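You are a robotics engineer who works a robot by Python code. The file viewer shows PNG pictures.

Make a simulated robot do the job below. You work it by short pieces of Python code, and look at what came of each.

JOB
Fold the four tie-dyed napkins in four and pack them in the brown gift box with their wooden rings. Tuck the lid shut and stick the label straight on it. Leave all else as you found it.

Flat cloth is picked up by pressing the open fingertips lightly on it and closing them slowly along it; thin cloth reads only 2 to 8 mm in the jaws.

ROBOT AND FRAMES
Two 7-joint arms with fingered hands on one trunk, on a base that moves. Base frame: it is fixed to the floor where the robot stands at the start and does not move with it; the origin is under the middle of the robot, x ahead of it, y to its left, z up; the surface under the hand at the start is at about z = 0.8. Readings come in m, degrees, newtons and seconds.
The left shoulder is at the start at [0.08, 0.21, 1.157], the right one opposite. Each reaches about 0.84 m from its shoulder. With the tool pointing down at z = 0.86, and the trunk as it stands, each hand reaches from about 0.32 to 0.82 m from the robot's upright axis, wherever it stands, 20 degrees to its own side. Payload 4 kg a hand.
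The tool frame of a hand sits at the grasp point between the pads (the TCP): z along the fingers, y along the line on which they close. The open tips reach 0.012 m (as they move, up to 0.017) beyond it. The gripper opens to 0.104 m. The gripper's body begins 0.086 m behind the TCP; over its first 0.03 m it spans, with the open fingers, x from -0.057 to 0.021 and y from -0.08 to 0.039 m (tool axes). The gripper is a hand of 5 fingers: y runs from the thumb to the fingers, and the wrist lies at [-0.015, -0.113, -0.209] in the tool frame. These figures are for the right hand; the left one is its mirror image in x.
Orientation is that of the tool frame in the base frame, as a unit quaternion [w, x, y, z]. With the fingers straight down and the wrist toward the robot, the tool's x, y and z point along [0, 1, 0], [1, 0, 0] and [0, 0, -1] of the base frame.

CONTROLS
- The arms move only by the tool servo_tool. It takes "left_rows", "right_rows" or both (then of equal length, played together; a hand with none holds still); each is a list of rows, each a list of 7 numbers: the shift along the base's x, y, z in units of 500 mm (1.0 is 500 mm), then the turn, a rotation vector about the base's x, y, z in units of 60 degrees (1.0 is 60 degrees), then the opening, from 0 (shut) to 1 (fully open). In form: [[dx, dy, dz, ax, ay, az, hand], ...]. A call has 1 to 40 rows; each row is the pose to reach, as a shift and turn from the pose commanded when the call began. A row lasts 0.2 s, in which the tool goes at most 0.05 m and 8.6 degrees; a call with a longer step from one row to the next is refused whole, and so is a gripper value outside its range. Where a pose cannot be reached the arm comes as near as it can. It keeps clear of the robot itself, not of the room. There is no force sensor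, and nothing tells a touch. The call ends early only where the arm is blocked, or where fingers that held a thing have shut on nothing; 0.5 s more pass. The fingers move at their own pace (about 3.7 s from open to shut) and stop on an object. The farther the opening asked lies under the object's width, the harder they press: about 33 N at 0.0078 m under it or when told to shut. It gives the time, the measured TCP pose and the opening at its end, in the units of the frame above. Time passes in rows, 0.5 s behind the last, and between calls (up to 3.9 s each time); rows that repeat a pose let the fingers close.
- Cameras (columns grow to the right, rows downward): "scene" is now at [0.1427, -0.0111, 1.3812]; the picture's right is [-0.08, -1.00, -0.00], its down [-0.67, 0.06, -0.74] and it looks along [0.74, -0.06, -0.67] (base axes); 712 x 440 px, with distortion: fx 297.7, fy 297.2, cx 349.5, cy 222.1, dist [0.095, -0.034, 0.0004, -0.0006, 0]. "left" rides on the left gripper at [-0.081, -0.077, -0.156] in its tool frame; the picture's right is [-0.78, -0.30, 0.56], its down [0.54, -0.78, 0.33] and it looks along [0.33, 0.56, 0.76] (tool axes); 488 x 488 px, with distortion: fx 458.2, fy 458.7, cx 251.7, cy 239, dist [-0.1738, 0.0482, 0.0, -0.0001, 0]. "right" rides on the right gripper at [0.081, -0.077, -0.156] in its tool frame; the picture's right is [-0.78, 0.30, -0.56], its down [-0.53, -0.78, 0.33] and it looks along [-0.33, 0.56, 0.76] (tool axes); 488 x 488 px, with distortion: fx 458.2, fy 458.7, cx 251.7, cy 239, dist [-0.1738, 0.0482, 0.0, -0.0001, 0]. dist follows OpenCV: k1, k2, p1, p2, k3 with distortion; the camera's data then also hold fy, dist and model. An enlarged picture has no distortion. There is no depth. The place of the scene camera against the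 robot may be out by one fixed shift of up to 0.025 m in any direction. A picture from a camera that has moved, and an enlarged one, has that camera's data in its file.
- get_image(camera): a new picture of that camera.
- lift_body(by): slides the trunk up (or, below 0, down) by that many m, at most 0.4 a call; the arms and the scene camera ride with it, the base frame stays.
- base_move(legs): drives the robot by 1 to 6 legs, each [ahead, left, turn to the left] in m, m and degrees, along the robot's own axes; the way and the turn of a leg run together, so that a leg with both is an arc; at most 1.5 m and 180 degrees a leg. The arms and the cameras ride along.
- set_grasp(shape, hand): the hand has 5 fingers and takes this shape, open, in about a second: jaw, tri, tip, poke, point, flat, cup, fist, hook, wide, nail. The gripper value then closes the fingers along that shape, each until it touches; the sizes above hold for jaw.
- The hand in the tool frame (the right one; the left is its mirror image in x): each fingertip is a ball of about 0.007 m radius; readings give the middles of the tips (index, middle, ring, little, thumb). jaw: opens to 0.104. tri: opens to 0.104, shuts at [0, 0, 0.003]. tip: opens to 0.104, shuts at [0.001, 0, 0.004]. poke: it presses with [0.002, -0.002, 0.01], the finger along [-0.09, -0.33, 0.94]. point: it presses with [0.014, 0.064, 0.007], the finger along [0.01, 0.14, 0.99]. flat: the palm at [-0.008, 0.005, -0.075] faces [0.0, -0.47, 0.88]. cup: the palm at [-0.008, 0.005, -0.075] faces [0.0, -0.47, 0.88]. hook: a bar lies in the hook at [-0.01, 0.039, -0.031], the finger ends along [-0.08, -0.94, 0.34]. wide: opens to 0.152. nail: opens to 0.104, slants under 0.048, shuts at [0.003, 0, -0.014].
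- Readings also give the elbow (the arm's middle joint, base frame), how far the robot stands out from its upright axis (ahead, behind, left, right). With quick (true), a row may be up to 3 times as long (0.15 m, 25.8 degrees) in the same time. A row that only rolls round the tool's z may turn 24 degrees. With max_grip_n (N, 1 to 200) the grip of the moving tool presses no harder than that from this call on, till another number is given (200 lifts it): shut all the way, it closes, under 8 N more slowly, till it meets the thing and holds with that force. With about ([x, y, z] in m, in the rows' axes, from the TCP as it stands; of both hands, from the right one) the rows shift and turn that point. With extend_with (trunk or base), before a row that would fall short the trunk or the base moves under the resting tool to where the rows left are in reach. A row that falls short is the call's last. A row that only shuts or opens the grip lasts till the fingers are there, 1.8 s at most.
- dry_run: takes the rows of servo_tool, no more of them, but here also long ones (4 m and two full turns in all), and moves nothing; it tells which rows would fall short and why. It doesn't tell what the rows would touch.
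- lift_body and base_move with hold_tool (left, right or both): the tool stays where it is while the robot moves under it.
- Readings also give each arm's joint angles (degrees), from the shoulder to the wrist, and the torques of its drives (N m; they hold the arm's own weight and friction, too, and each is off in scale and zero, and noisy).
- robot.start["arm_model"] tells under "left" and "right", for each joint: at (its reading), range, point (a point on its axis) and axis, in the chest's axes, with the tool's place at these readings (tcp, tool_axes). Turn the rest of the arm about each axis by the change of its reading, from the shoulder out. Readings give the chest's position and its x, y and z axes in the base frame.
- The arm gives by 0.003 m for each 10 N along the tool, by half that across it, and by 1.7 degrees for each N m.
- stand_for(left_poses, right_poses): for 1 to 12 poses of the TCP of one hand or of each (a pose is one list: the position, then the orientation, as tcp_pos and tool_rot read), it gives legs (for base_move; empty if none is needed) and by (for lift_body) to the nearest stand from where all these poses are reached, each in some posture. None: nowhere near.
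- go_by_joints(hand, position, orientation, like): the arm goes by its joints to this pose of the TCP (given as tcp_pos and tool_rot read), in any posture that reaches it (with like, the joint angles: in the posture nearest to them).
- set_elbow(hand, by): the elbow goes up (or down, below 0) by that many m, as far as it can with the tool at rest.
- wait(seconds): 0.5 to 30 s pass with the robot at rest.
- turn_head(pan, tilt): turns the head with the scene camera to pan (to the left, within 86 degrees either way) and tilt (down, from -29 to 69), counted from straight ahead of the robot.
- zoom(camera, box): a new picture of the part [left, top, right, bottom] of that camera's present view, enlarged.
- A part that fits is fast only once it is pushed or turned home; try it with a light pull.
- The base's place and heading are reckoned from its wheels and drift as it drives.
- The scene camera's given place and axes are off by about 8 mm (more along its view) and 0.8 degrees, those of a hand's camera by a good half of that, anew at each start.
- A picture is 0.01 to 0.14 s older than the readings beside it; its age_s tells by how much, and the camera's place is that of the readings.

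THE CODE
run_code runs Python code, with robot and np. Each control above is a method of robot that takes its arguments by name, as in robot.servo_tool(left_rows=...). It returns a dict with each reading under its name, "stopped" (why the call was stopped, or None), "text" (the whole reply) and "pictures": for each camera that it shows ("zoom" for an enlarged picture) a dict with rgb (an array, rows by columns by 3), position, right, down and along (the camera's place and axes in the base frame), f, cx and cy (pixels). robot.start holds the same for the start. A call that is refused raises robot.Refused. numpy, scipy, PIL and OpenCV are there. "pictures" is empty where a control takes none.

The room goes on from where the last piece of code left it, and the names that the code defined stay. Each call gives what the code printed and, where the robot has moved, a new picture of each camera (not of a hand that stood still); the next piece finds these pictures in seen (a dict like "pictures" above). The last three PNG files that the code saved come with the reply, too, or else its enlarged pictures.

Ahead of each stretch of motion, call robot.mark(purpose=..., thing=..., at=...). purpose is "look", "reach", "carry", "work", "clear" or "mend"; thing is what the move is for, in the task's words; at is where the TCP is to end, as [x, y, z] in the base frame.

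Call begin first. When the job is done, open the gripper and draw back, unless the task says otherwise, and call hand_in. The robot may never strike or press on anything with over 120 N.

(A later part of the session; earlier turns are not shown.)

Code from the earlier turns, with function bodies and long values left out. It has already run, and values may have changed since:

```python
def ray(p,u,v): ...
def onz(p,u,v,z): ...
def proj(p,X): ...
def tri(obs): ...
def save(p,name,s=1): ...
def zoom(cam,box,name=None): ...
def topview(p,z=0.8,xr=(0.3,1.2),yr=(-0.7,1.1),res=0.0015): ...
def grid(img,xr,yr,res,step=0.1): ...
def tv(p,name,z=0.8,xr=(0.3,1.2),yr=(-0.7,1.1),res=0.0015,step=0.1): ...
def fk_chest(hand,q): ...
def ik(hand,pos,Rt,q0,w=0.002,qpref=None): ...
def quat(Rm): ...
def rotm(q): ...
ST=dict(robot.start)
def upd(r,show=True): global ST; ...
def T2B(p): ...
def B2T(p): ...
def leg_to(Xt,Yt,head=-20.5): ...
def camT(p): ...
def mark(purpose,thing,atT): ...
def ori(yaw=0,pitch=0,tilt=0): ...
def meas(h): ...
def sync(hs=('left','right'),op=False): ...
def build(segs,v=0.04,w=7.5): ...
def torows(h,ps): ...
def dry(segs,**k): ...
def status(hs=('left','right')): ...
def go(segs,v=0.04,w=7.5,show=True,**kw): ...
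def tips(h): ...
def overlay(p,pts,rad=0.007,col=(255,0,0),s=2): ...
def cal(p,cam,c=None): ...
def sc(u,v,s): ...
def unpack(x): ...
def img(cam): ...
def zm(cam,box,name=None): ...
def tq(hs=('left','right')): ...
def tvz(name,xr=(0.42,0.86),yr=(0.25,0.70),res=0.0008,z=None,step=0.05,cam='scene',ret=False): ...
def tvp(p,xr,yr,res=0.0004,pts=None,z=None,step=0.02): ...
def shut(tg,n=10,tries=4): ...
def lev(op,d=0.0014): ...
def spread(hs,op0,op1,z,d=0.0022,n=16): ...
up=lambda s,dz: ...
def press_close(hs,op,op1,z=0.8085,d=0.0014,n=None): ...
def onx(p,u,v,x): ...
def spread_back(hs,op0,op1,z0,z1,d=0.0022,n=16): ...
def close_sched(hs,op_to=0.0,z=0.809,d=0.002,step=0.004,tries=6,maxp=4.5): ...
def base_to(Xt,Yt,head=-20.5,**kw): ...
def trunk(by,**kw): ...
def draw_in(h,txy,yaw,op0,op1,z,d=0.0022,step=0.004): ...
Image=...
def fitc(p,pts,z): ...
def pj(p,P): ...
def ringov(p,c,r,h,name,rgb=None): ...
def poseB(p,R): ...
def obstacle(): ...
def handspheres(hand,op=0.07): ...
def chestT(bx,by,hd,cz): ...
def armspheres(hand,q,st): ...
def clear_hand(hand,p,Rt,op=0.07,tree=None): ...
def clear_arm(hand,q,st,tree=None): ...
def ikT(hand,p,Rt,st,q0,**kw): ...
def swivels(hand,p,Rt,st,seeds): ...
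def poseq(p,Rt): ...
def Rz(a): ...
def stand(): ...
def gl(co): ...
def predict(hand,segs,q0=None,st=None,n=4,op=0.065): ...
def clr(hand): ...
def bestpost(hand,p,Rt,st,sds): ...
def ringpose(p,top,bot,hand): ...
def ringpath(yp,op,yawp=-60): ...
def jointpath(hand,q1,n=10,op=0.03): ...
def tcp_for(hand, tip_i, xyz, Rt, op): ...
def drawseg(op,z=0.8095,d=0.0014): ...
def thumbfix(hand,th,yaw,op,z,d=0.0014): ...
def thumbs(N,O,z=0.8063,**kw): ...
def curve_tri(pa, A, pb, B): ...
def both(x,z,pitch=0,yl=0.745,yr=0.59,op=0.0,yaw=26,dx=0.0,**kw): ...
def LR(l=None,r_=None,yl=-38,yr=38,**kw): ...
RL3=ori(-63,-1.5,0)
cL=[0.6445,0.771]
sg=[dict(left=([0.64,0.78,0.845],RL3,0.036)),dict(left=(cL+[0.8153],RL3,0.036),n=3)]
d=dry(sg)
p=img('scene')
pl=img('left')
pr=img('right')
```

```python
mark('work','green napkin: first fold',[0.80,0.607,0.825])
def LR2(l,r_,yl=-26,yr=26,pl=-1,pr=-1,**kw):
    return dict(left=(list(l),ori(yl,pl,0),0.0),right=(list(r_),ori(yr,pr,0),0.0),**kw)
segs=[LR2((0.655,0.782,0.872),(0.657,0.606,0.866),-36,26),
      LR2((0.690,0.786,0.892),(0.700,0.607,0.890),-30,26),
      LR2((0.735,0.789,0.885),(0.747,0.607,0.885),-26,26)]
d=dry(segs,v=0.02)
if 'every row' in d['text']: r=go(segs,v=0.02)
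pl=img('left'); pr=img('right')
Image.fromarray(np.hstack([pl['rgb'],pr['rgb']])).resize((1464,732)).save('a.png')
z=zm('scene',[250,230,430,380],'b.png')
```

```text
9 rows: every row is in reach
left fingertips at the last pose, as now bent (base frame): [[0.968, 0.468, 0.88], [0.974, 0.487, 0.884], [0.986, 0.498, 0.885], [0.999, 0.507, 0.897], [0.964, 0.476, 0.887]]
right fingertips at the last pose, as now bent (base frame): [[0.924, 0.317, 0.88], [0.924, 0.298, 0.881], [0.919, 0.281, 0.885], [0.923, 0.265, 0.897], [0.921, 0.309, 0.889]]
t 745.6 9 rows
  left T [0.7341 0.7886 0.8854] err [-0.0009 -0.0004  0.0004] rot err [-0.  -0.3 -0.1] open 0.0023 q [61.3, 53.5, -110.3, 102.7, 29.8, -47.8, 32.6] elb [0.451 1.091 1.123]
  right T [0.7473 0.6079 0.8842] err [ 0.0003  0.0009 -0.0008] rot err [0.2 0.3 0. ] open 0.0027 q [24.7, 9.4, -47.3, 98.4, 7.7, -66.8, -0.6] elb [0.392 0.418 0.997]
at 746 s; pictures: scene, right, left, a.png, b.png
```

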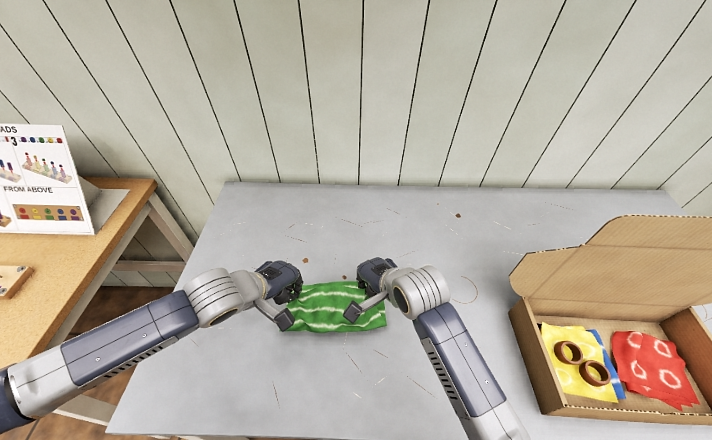

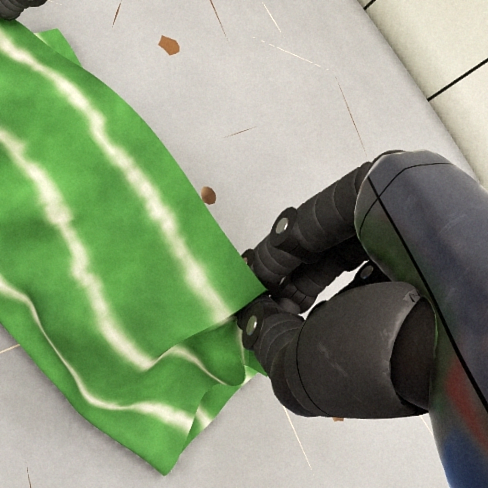

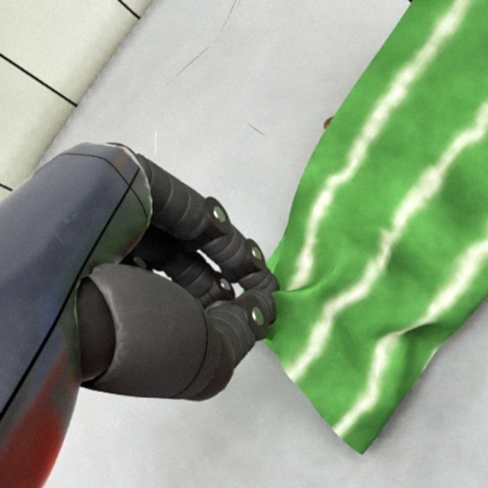

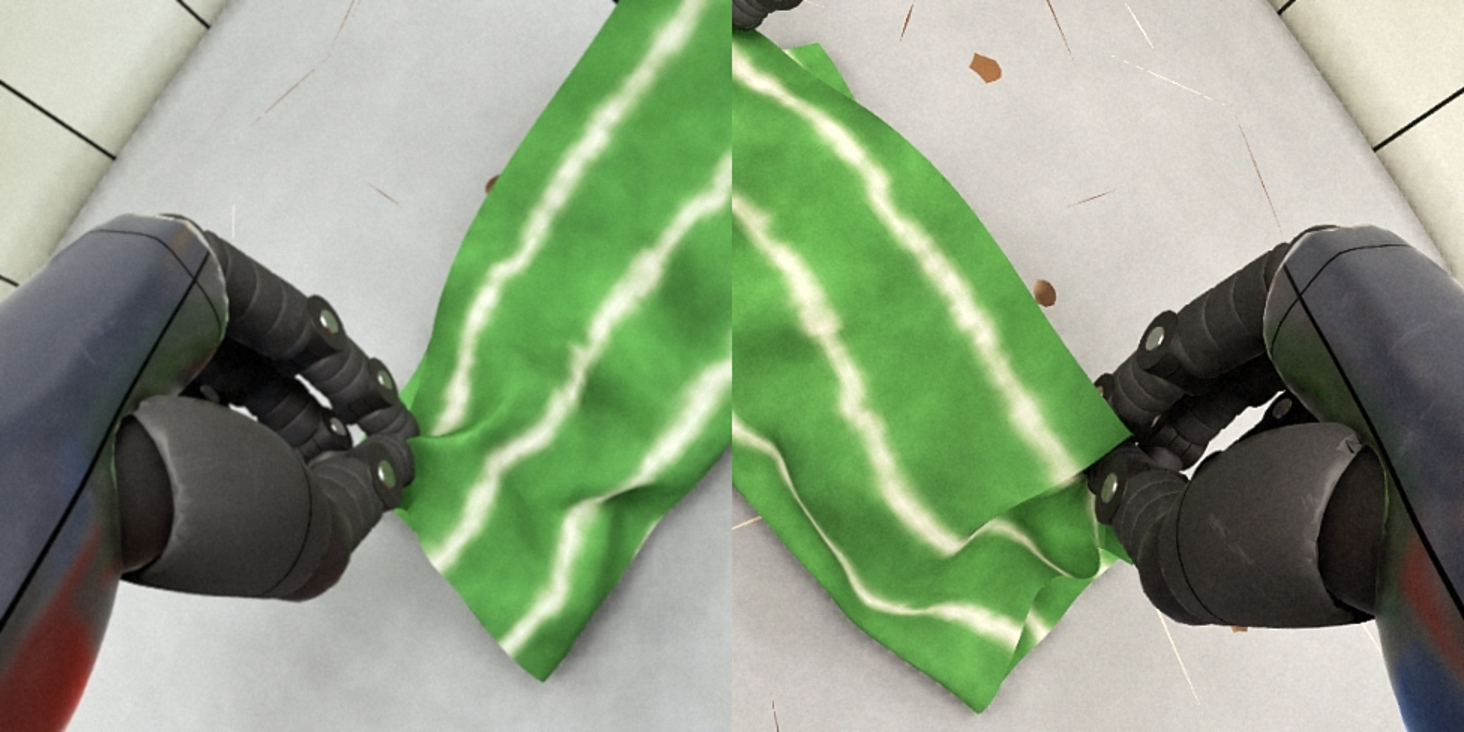

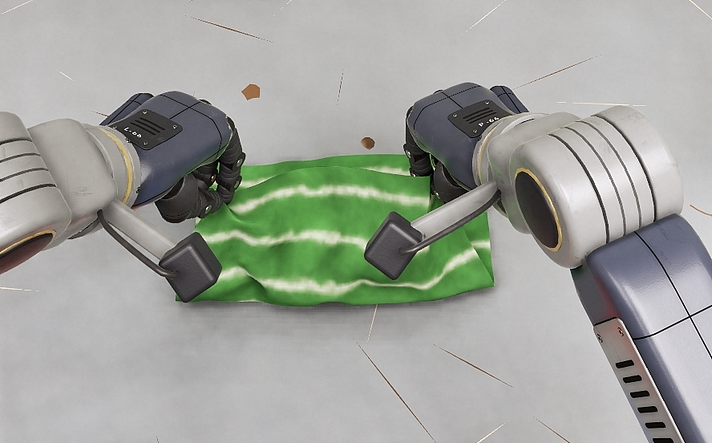

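```python
segs=[LR2((0.762,0.782,0.870),(0.776,0.594,0.870)),
      LR2((0.784,0.787,0.846),(0.798,0.603,0.848)),
      LR2((0.795,0.790,0.830),(0.808,0.617,0.830))]
d=dry(segs,v=0.015)
if 'every row' in d['text']: r=go(segs,v=0.015)
pl=img('left'); pr=img('right')
Image.fromarray(np.hstack([pl['rgb'],pr['rgb']])).resize((1464,732)).save('a.png')
z=zm('scene',[250,230,430,380],'b.png')
```

```text
8 rows: every row is in reach
left fingertips at the last pose, as now bent (base frame): [[1.024, 0.448, 0.825], [1.03, 0.467, 0.829], [1.043, 0.477, 0.83], [1.056, 0.487, 0.842], [1.02, 0.456, 0.832]]
right fingertips at the last pose, as now bent (base frame): [[0.985, 0.305, 0.825], [0.984, 0.286, 0.826], [0.98, 0.269, 0.83], [0.983, 0.253, 0.842], [0.981, 0.297, 0.834]]
t 747.7 8 rows
  left T [0.7947 0.7892 0.8305] err [-0.0003 -0.0008  0.0005] rot err [-0.  -0.3 -0.2] open 0.0023 q [49.6, 52.5, -106.4, 82.7, 34.9, -36.9, 28.1] elb [0.493 1.064 1.117]
  right T [0.8086 0.6177 0.8295] err [ 0.0006  0.0007 -0.0005] rot err [ 0.1  0.1 -0.1] open 0.0027 q [19.5, 20.6, -48.8, 77.8, 13.0, -53.6, 4.0] elb [0.449 0.402 1.01 ]
at 748 s; pictures: scene, right, left, a.png, b.png
```

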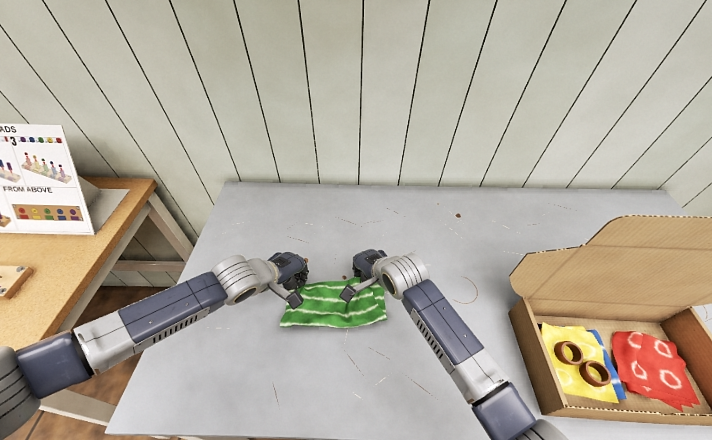

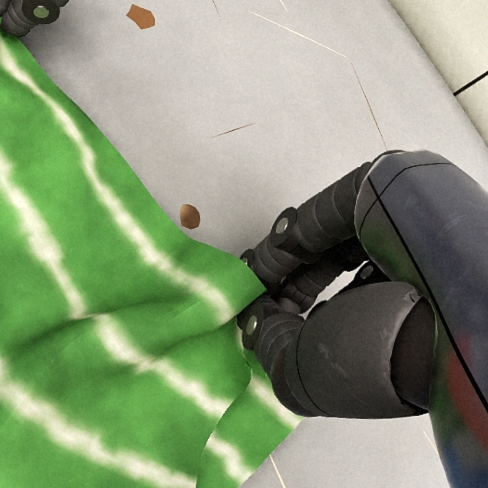

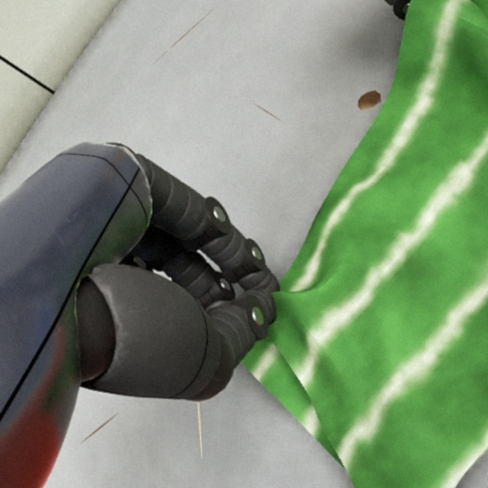

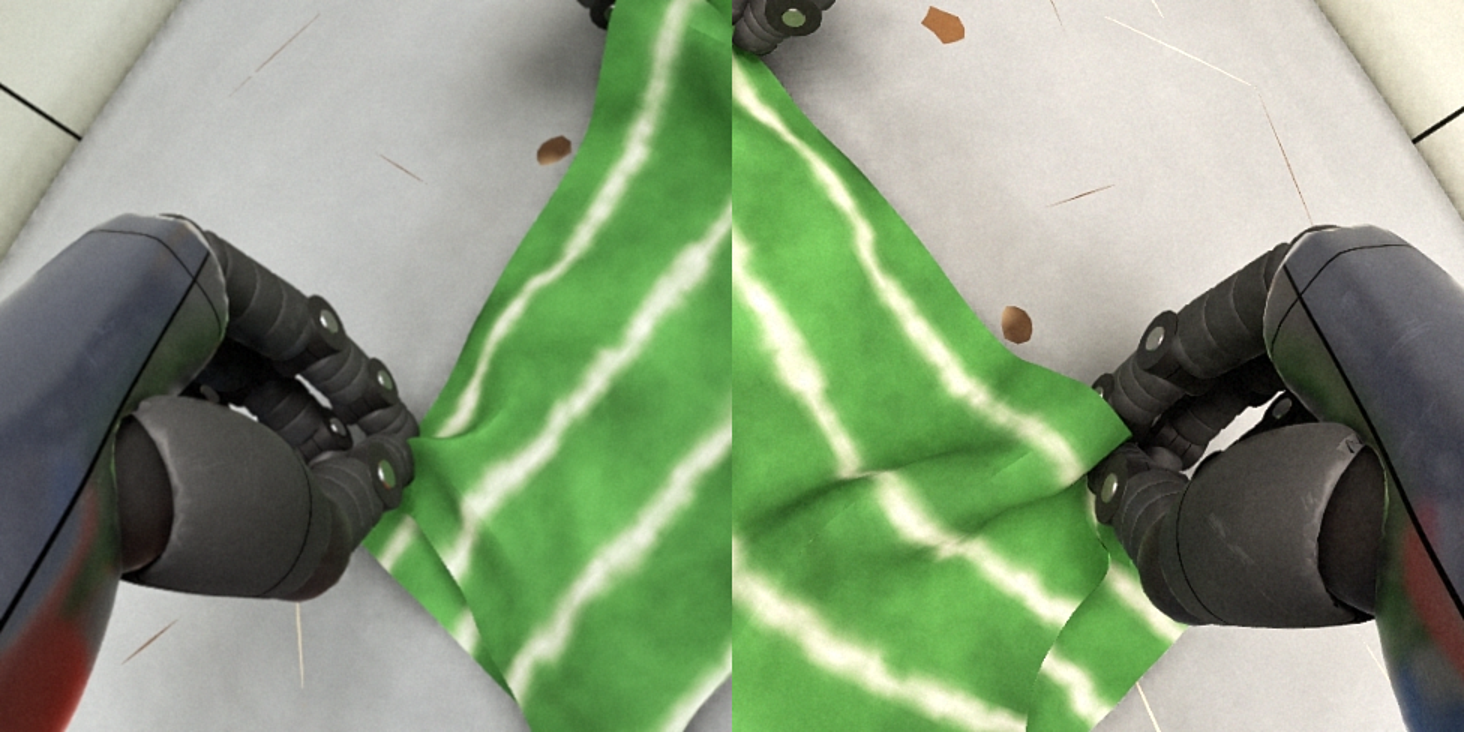

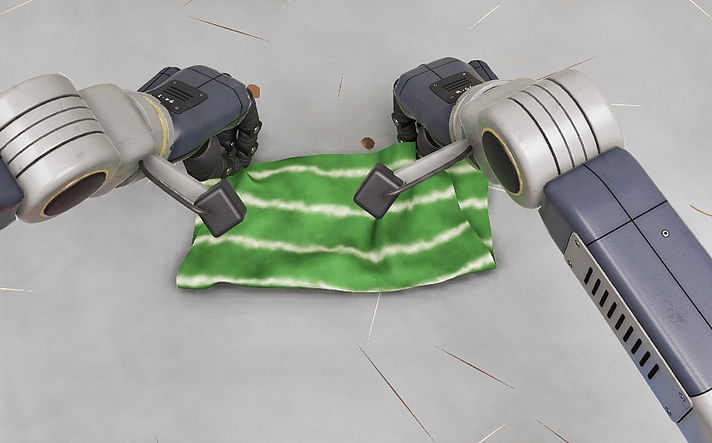

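```python
segs=[LR2((0.797,0.793,0.821),(0.811,0.603,0.822)),
      LR2((0.799,0.793,0.8175),(0.813,0.601,0.818),n=1)]
d=dry(segs,v=0.01)
if 'every row' in d['text']: r=go(segs,v=0.01)
pl=img('left'); pr=img('right')
Image.fromarray(np.hstack([pl['rgb'],pr['rgb']])).resize((1464,732)).save('a.png')
z=zm('scene',[250,230,430,380],'b.png')
```

```text
3 rows: every row is in reach
left fingertips at the last pose, as now bent (base frame): [[1.029, 0.449, 0.813], [1.035, 0.469, 0.817], [1.048, 0.479, 0.818], [1.06, 0.489, 0.83], [1.025, 0.458, 0.82]]
right fingertips at the last pose, as now bent (base frame): [[0.984, 0.288, 0.813], [0.984, 0.269, 0.814], [0.979, 0.252, 0.818], [0.982, 0.236, 0.83], [0.98, 0.281, 0.822]]
t 748.8 3 rows
  left T [0.7989 0.7923 0.8174] err [-0.0001 -0.0007 -0.0001] rot err [ 0.1 -0.2 -0.1] open 0.0023 q [48.7, 51.7, -106.5, 79.6, 35.4, -34.6, 27.0] elb [0.494 1.06  1.114]
  right T [0.8136 0.6018 0.817 ] err [ 0.0006  0.0008 -0.001 ] rot err [ 0.2  0.  -0.1] open 0.0027 q [21.6, 20.2, -48.3, 75.6, 15.0, -51.2, 0.1] elb [0.445 0.399 1.009]
at 749 s; pictures: scene, right, left, a.png, b.png
```

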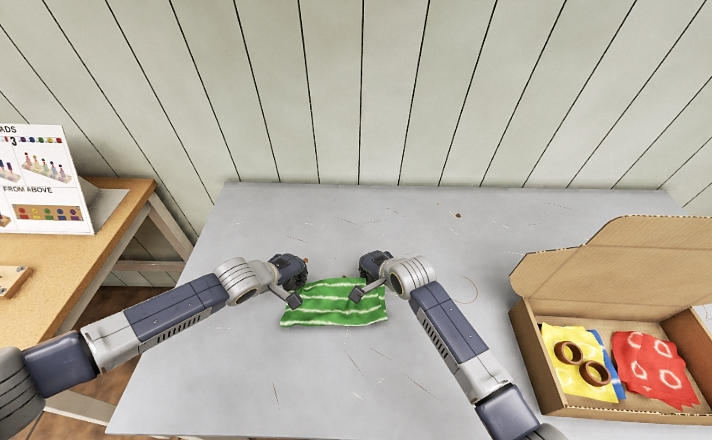

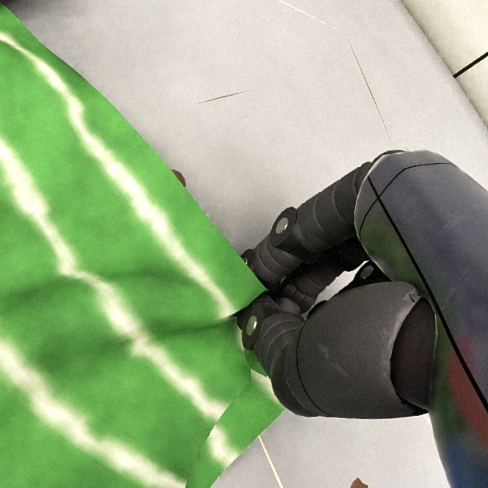

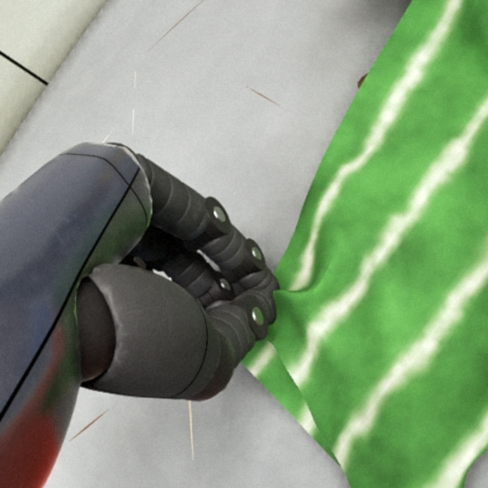

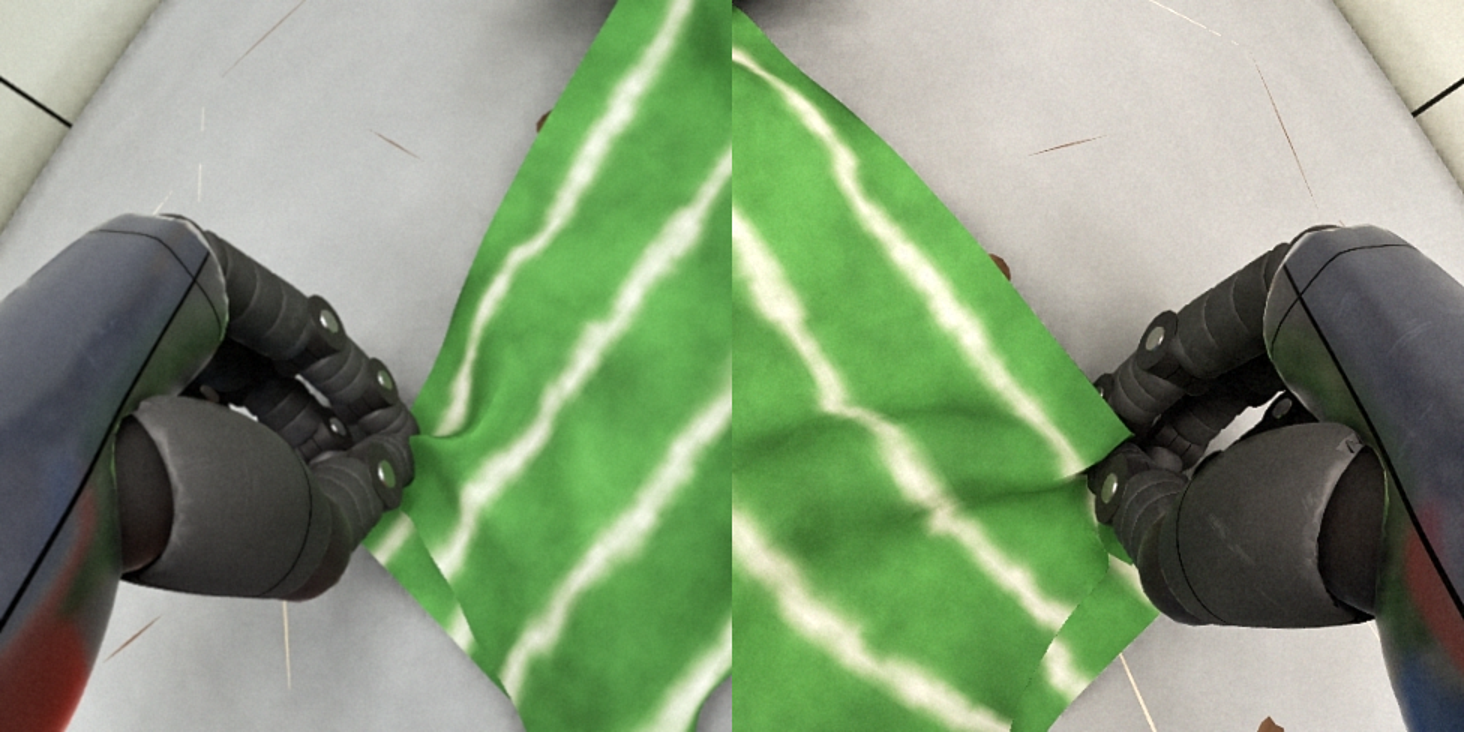

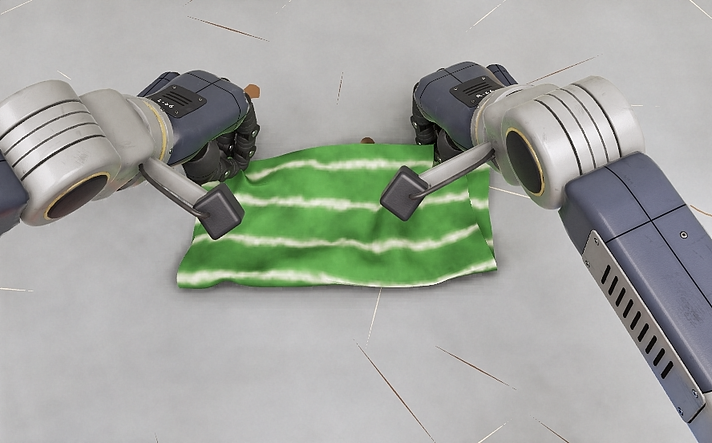

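```python
mark('clear','green napkin',[0.83,0.61,0.85])
def rel(op,z,adv):
    s={}
    for h,yaw,c in (('left',-26,(0.799,0.793)),('right',26,(0.813,0.601))):
        yv=np.array([np.cos(np.radians(yaw)),np.sin(np.radians(yaw))]); q=np.array(c)+yv*adv
        s[h]=([q[0],q[1],z],ori(yaw,-1,0),op)
    return s
segs=[dict(rel(0.02,0.8185,0.007),n=4),dict(rel(0.042,0.821,0.015),n=4),dict(rel(0.046,0.848,0.016),n=3)]
d=dry(segs)
if 'every row' in d['text']: r=go(segs)
pl=img('left'); pr=img('right')
Image.fromarray(np.hstack([pl['rgb'],pr['rgb']])).resize((1464,732)).save('a.png')
z=zm('scene',[250,230,430,380],'b.png')
```

```text
11 rows: every row is in reach
left fingertips at the last pose, as now bent (base frame): [[1.04, 0.437, 0.843], [1.046, 0.457, 0.847], [1.059, 0.467, 0.848], [1.071, 0.477, 0.86], [1.036, 0.446, 0.85]]
right fingertips at the last pose, as now bent (base frame): [[1.0, 0.289, 0.843], [0.999, 0.27, 0.844], [0.995, 0.254, 0.848], [0.998, 0.238, 0.86], [0.996, 0.282, 0.852]]
t 751.3 11 rows
  left T [0.8129 0.7852 0.8483] err [-0.0005 -0.0008  0.0003] rot err [-0.  -0.3 -0.1] open 0.045 q [46.3, 54.9, -103.1, 81.5, 38.6, -38.5, 26.9] elb [0.509 1.061 1.126]
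  right T [0.8283 0.6089 0.8475] err [ 0.0009  0.0009 -0.0005] rot err [ 0.2 -0.1 -0.1] open 0.0454 q [18.9, 24.5, -47.2, 76.9, 16.1, -55.6, 2.7] elb [0.466 0.397 1.016]
at 751 s; pictures: scene, right, left, a.png, b.png
```

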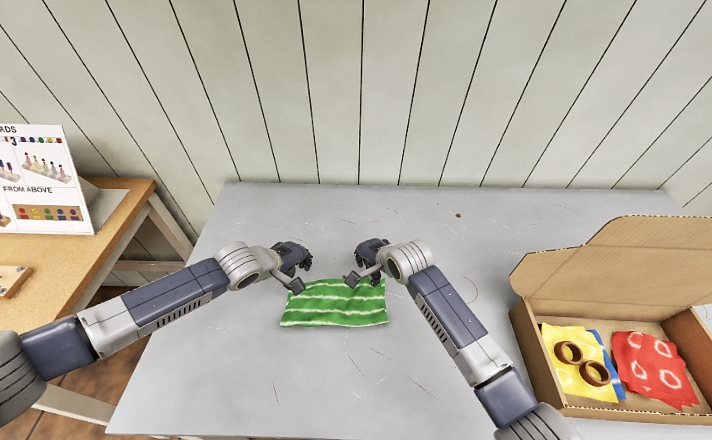

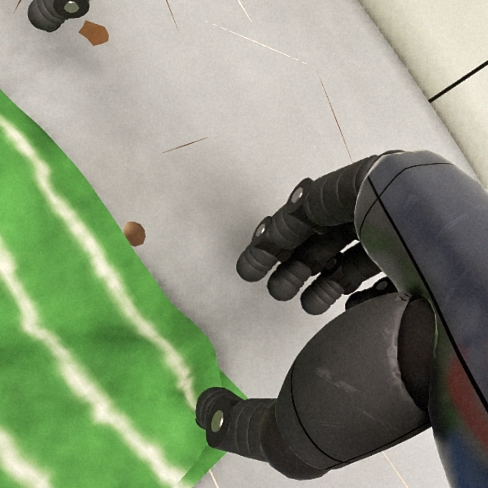

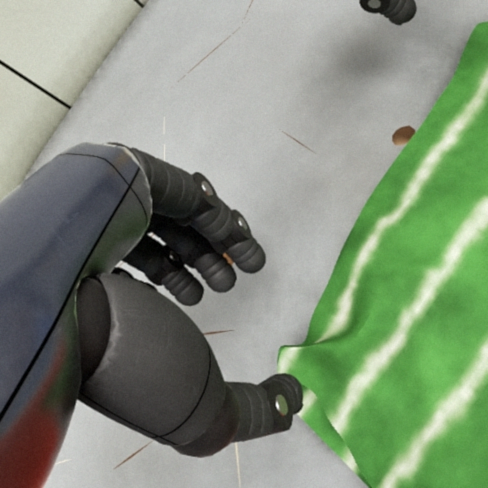

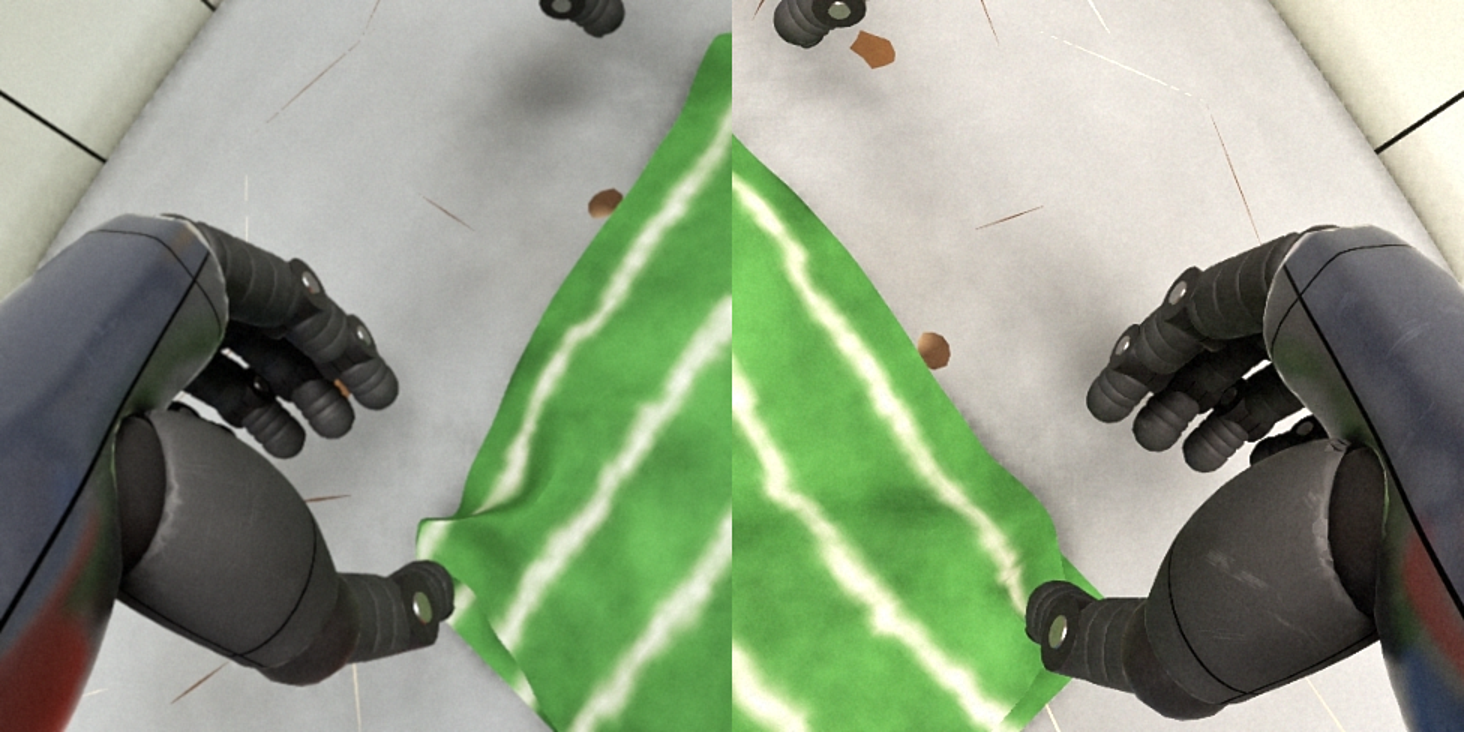

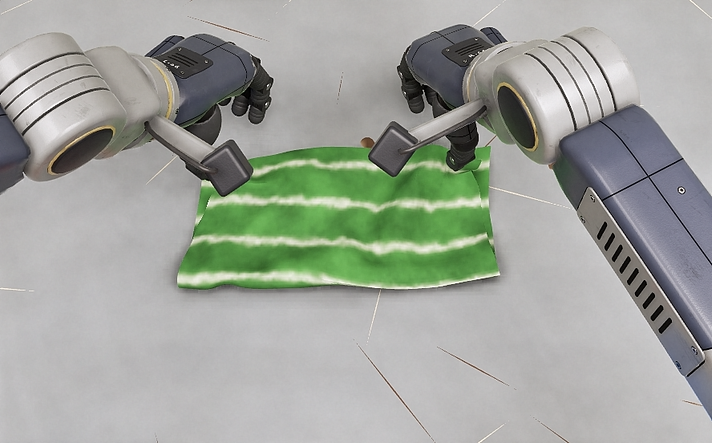

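```python
q=tvz('a.png',xr=(0.66,0.88),yr=(0.52,0.86),res=0.0004,step=0.02)
segs=[dict(left=([0.80,0.86,0.90],ori(-45,-1,0),0.045),right=([0.80,0.64,0.885],ori(55,-1,0),0.06)),
      dict(left=([0.76,0.93,0.90],ori(-70,-1,0),0.045),right=([0.762,0.69,0.865],ori(90,-1,0),0.066))]
d=dry(segs)
```

```text
9 rows: every row is in reach
left fingertips at the last pose, as now bent (base frame): [[1.03, 0.575, 0.897], [1.047, 0.575, 0.897], [1.063, 0.575, 0.901], [1.079, 0.572, 0.913], [1.037, 0.636, 0.896]]
right fingertips at the last pose, as now bent (base frame): [[0.961, 0.41, 0.861], [0.977, 0.404, 0.861], [0.993, 0.399, 0.865], [1.008, 0.396, 0.877], [0.945, 0.351, 0.861]]
at 751 s; pictures: scene, a.png
```

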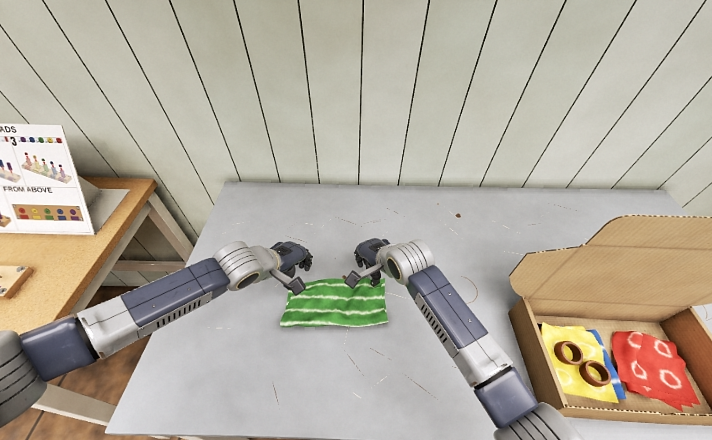

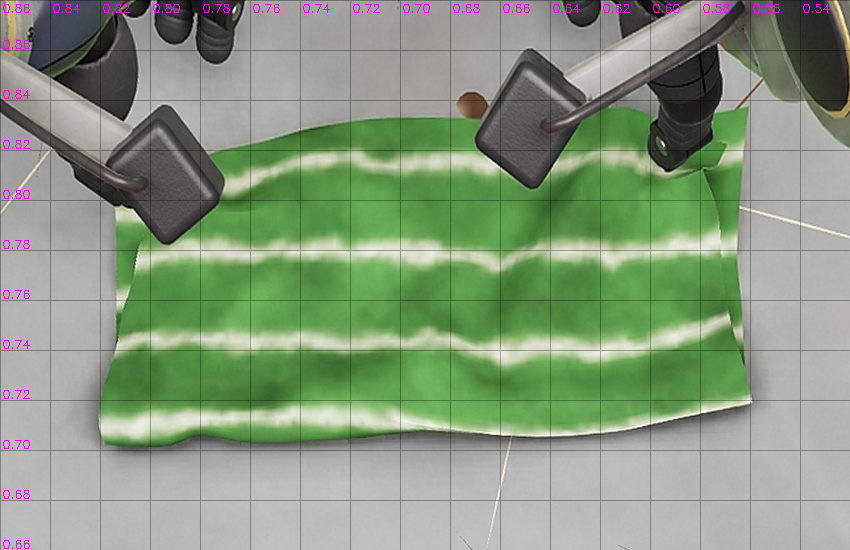

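```python
mark('reach','green napkin: middle of the strip',[0.762,0.689,0.85])
segs=[dict(left=([0.80,0.86,0.89],ori(-45,-1,0),0.045),right=([0.80,0.64,0.875],ori(55,-1,0),0.06)),
      dict(left=([0.77,0.92,0.885],ori(-70,-1,0),0.045),right=([0.762,0.693,0.845],ori(93,-1,0),0.066))]
d=dry(segs)
if 'every row' in d['text']: r=go(segs)
pl=img('left'); pr=img('right')
Image.fromarray(np.hstack([pl['rgb'],pr['rgb']])).resize((1464,732)).save('a.png')
q=tvz('b.png',xr=(0.66,0.88),yr=(0.52,0.86),res=0.0004,step=0.02)
```

```text
10 rows: every row is in reach
left fingertips at the last pose, as now bent (base frame): [[1.036, 0.562, 0.882], [1.053, 0.562, 0.882], [1.069, 0.562, 0.886], [1.085, 0.559, 0.898], [1.043, 0.623, 0.881]]
right fingertips at the last pose, as now bent (base frame): [[0.96, 0.413, 0.841], [0.977, 0.408, 0.841], [0.993, 0.404, 0.845], [1.008, 0.401, 0.857], [0.948, 0.353, 0.841]]
t 753.9 10 rows
  left T [0.7697 0.92   0.8854] err [-0.0003  0.      0.0004] rot err [-0.2 -0.1  0.2] open 0.045 q [61.6, 65.6, -100.5, 70.5, 108.1, -56.2, -74.2] elb [0.463 1.118 1.175]
  right T [0.7627 0.6939 0.8446] err [ 0.0007  0.0009 -0.0004] rot err [-0.1  0.2 -0.2] open 0.0657 q [11.3, 39.4, -54.4, 59.9, 65.4, -67.8, -66.0] elb [0.54  0.397 1.057]
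at 754 s; pictures: scene, right, left, a.png, b.png
```

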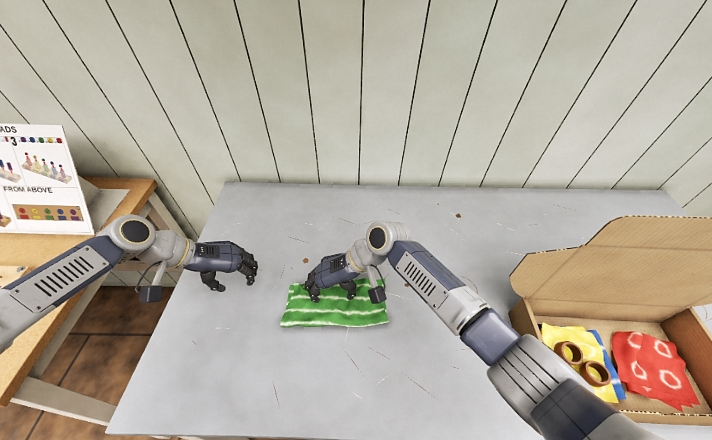

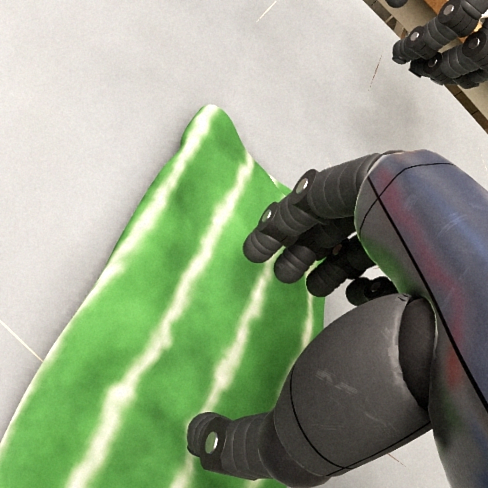

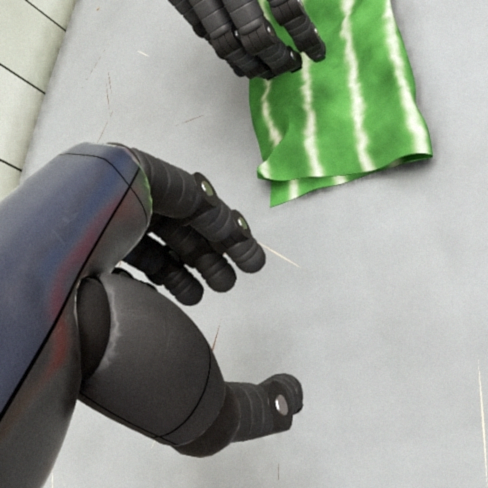

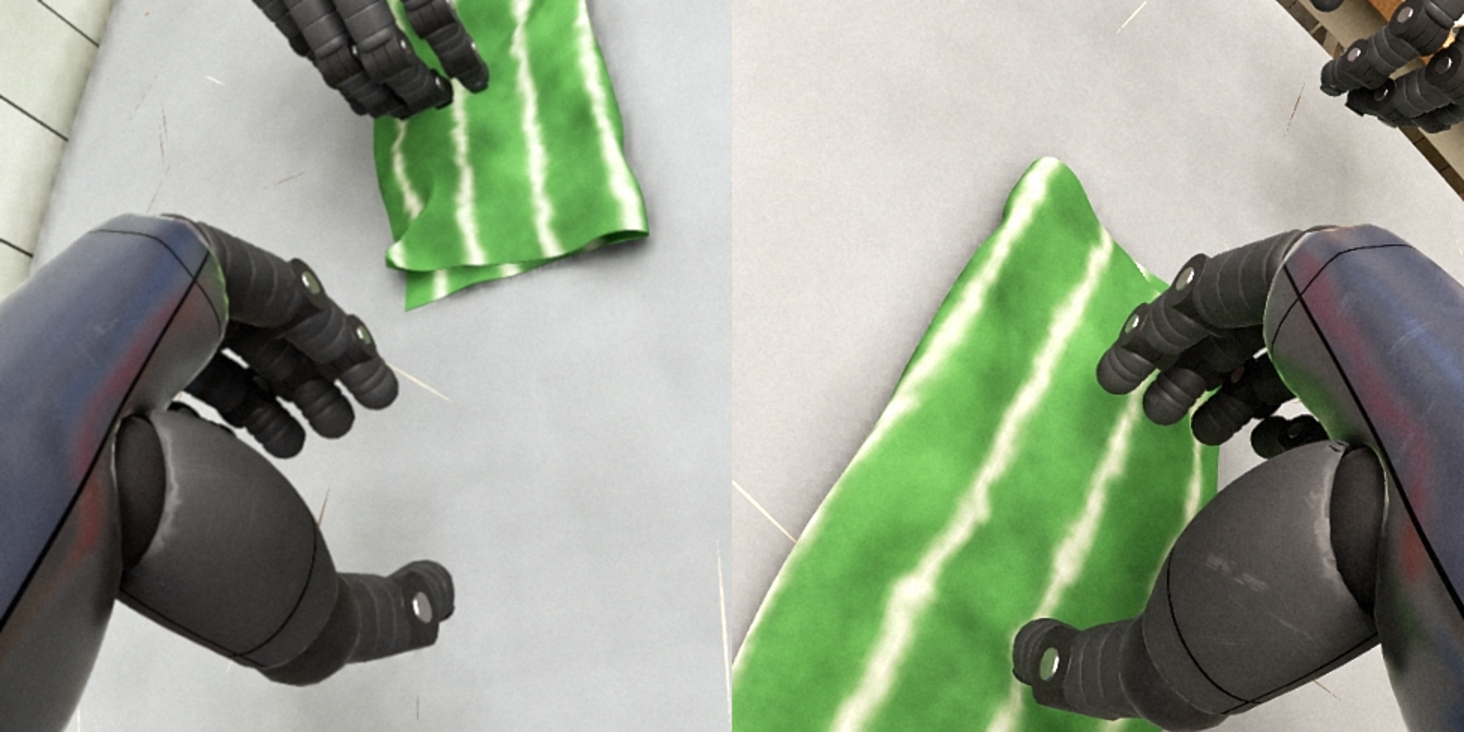

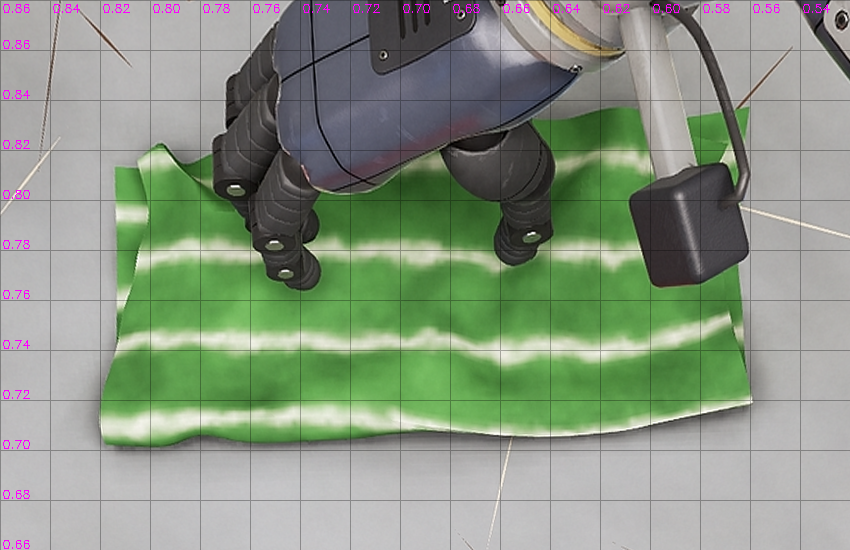

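```python
mark('work','green napkin: pinch the middle for the second fold',[0.764,0.67,0.8095])
yaw=93; yv=np.array([np.cos(np.radians(yaw)),np.sin(np.radians(yaw))])
cen=np.array([0.7625,0.6885]); th=cen-yv*(0.066/2+0.008)
segs=[dict(thumbfix('right',th,yaw,0.066,0.824),n=2),dict(thumbfix('right',th,yaw,0.066,0.8095),n=3)]
segs+=[thumbfix('right',th,yaw,op,0.8095+0.0002*(i%2)) for i,op in enumerate(np.arange(0.062,0.037,-0.004))]
d=dry(segs)
if 'every row' in d['text']: r=go(segs)
pl=img('left'); pr=img('right')
Image.fromarray(np.hstack([pl['rgb'],pr['rgb']])).resize((1464,732)).save('a.png')
q=tvz('b.png',xr=(0.66,0.88),yr=(0.52,0.86),res=0.0004,step=0.02)
```

```text
12 rows: every row is in reach
right fingertips at the last pose, as now bent (base frame): [[0.958, 0.405, 0.806], [0.974, 0.4, 0.806], [0.99, 0.395, 0.81], [1.003, 0.389, 0.822], [0.939, 0.326, 0.805]]
t 756.9 12 rows
  right T [0.7644 0.6778 0.8133] err [0.0012 0.0033 0.0038] rot err [-0.2  0.2 -0.3] open 0.039 q [11.9, 37.6, -53.1, 54.8, 66.7, -65.7, -73.0] elb [0.532 0.397 1.051]
at 757 s; pictures: scene, right, a.png, b.png
```

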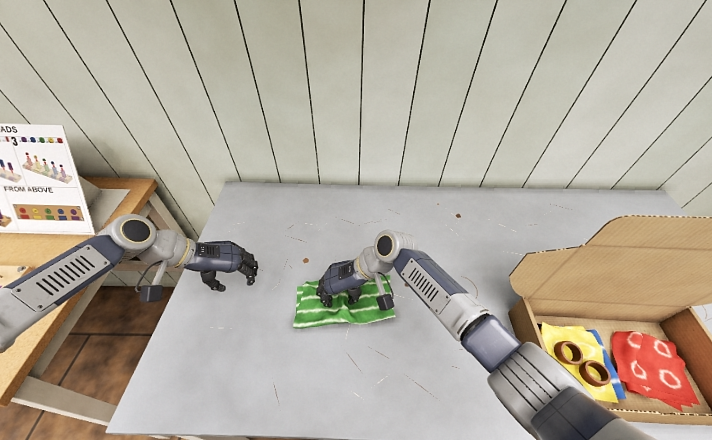

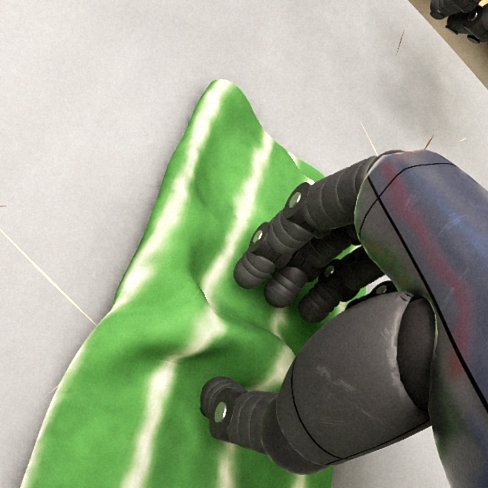

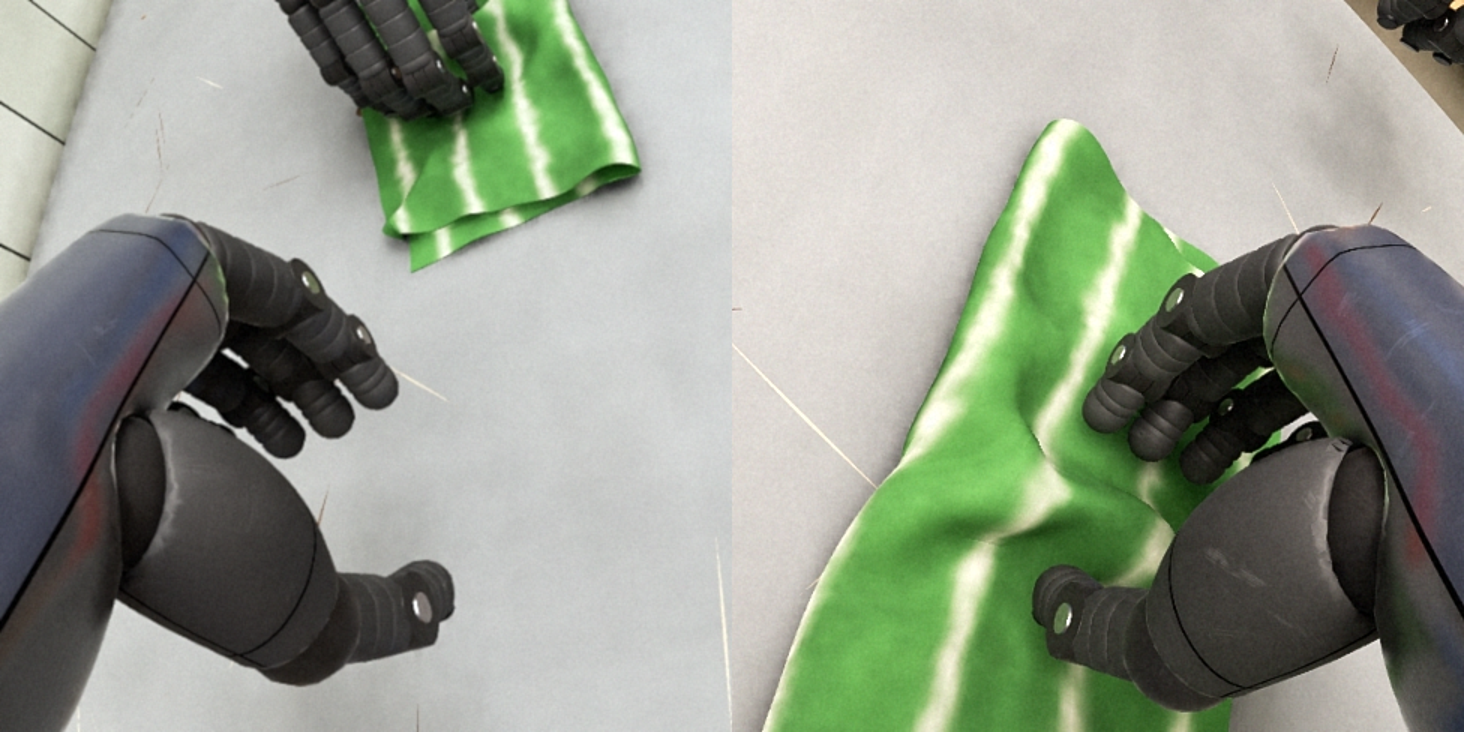

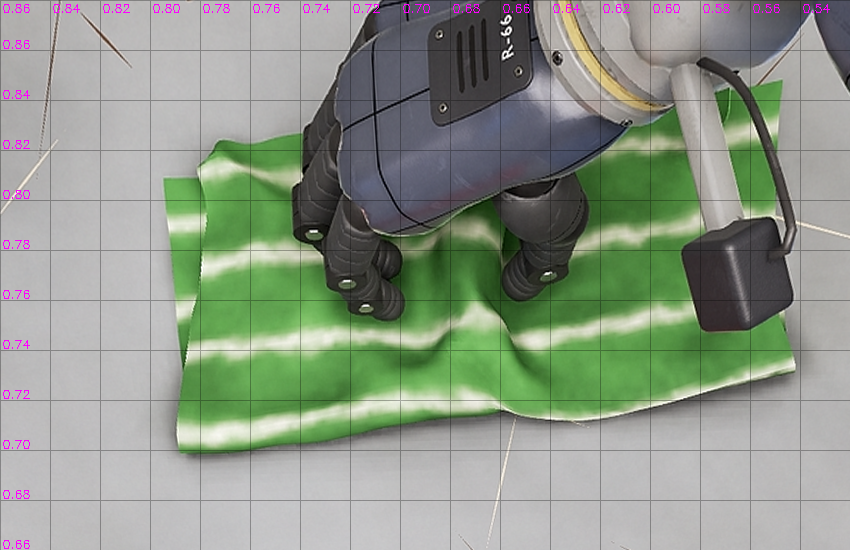

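```python
z=zm('left',[220,0,440,200],'a.png')
z=zm('scene',[285,265,405,340],'b.png')
z=zm('right',[60,200,330,470],'c.png')
```

```text
at 757 s; pictures: a.png, b.png, c.png
```

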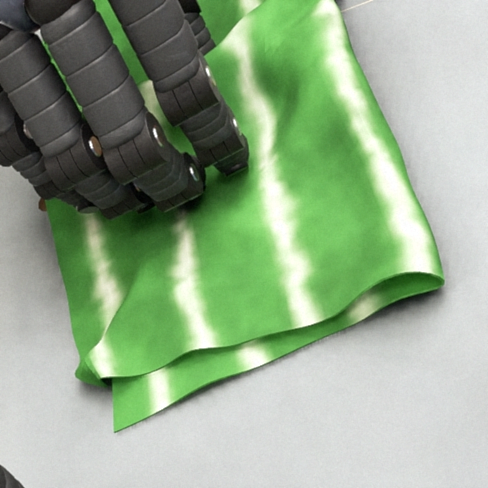

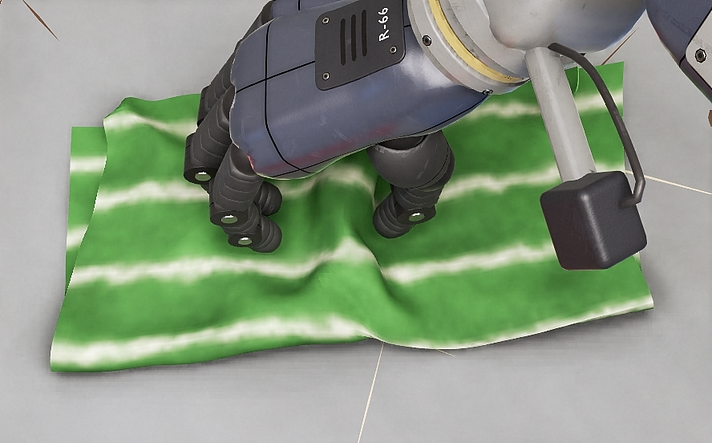

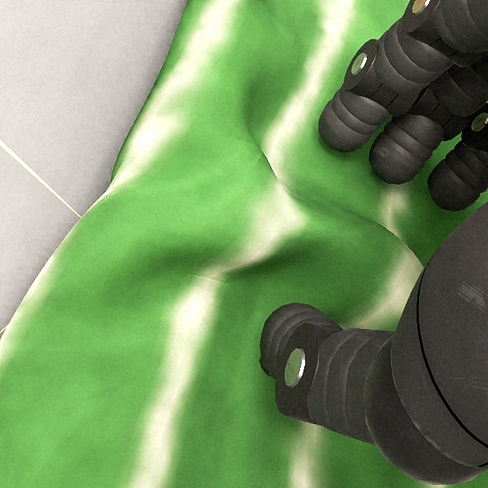

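```python
def tf(th,yaw,op,z,d,mx=5.0):
    yv=np.array([np.cos(np.radians(yaw)),np.sin(np.radians(yaw))]); c=np.array(th)+yv*(op/2+0.008)
    return {'right':([c[0],c[1],z],ori(yaw,max(-mx,lev(op,d)),0),op),'n':1}
segs=[tf(th,94,op,0.8097+0.0002*(i%2),0.0024) for i,op in enumerate([0.037,0.033,0.029,0.025,0.021])]
d=dry(segs)
if 'every row' in d['text']: r=go(segs)
z=zm('left',[220,0,440,200],'a.png')
q=tvz('b.png',xr=(0.66,0.88),yr=(0.52,0.86),res=0.0004,step=0.02)
z=zm('right',[60,200,330,470],'c.png')
```

```text
5 rows: every row is in reach
right fingertips at the last pose, as now bent (base frame): [[0.95, 0.384, 0.807], [0.967, 0.379, 0.807], [0.983, 0.375, 0.811], [0.998, 0.372, 0.823], [0.941, 0.332, 0.804]]
t 758.4 5 rows
  right T [0.7637 0.6681 0.8106] err [0.0003 0.0021 0.0009] rot err [ 0.  -0.  -0.1] open 0.0161 q [13.9, 36.5, -52.0, 54.3, 69.0, -66.8, -78.3] elb [0.526 0.393 1.047]
at 758 s; pictures: scene, right, a.png, b.png, c.png
```

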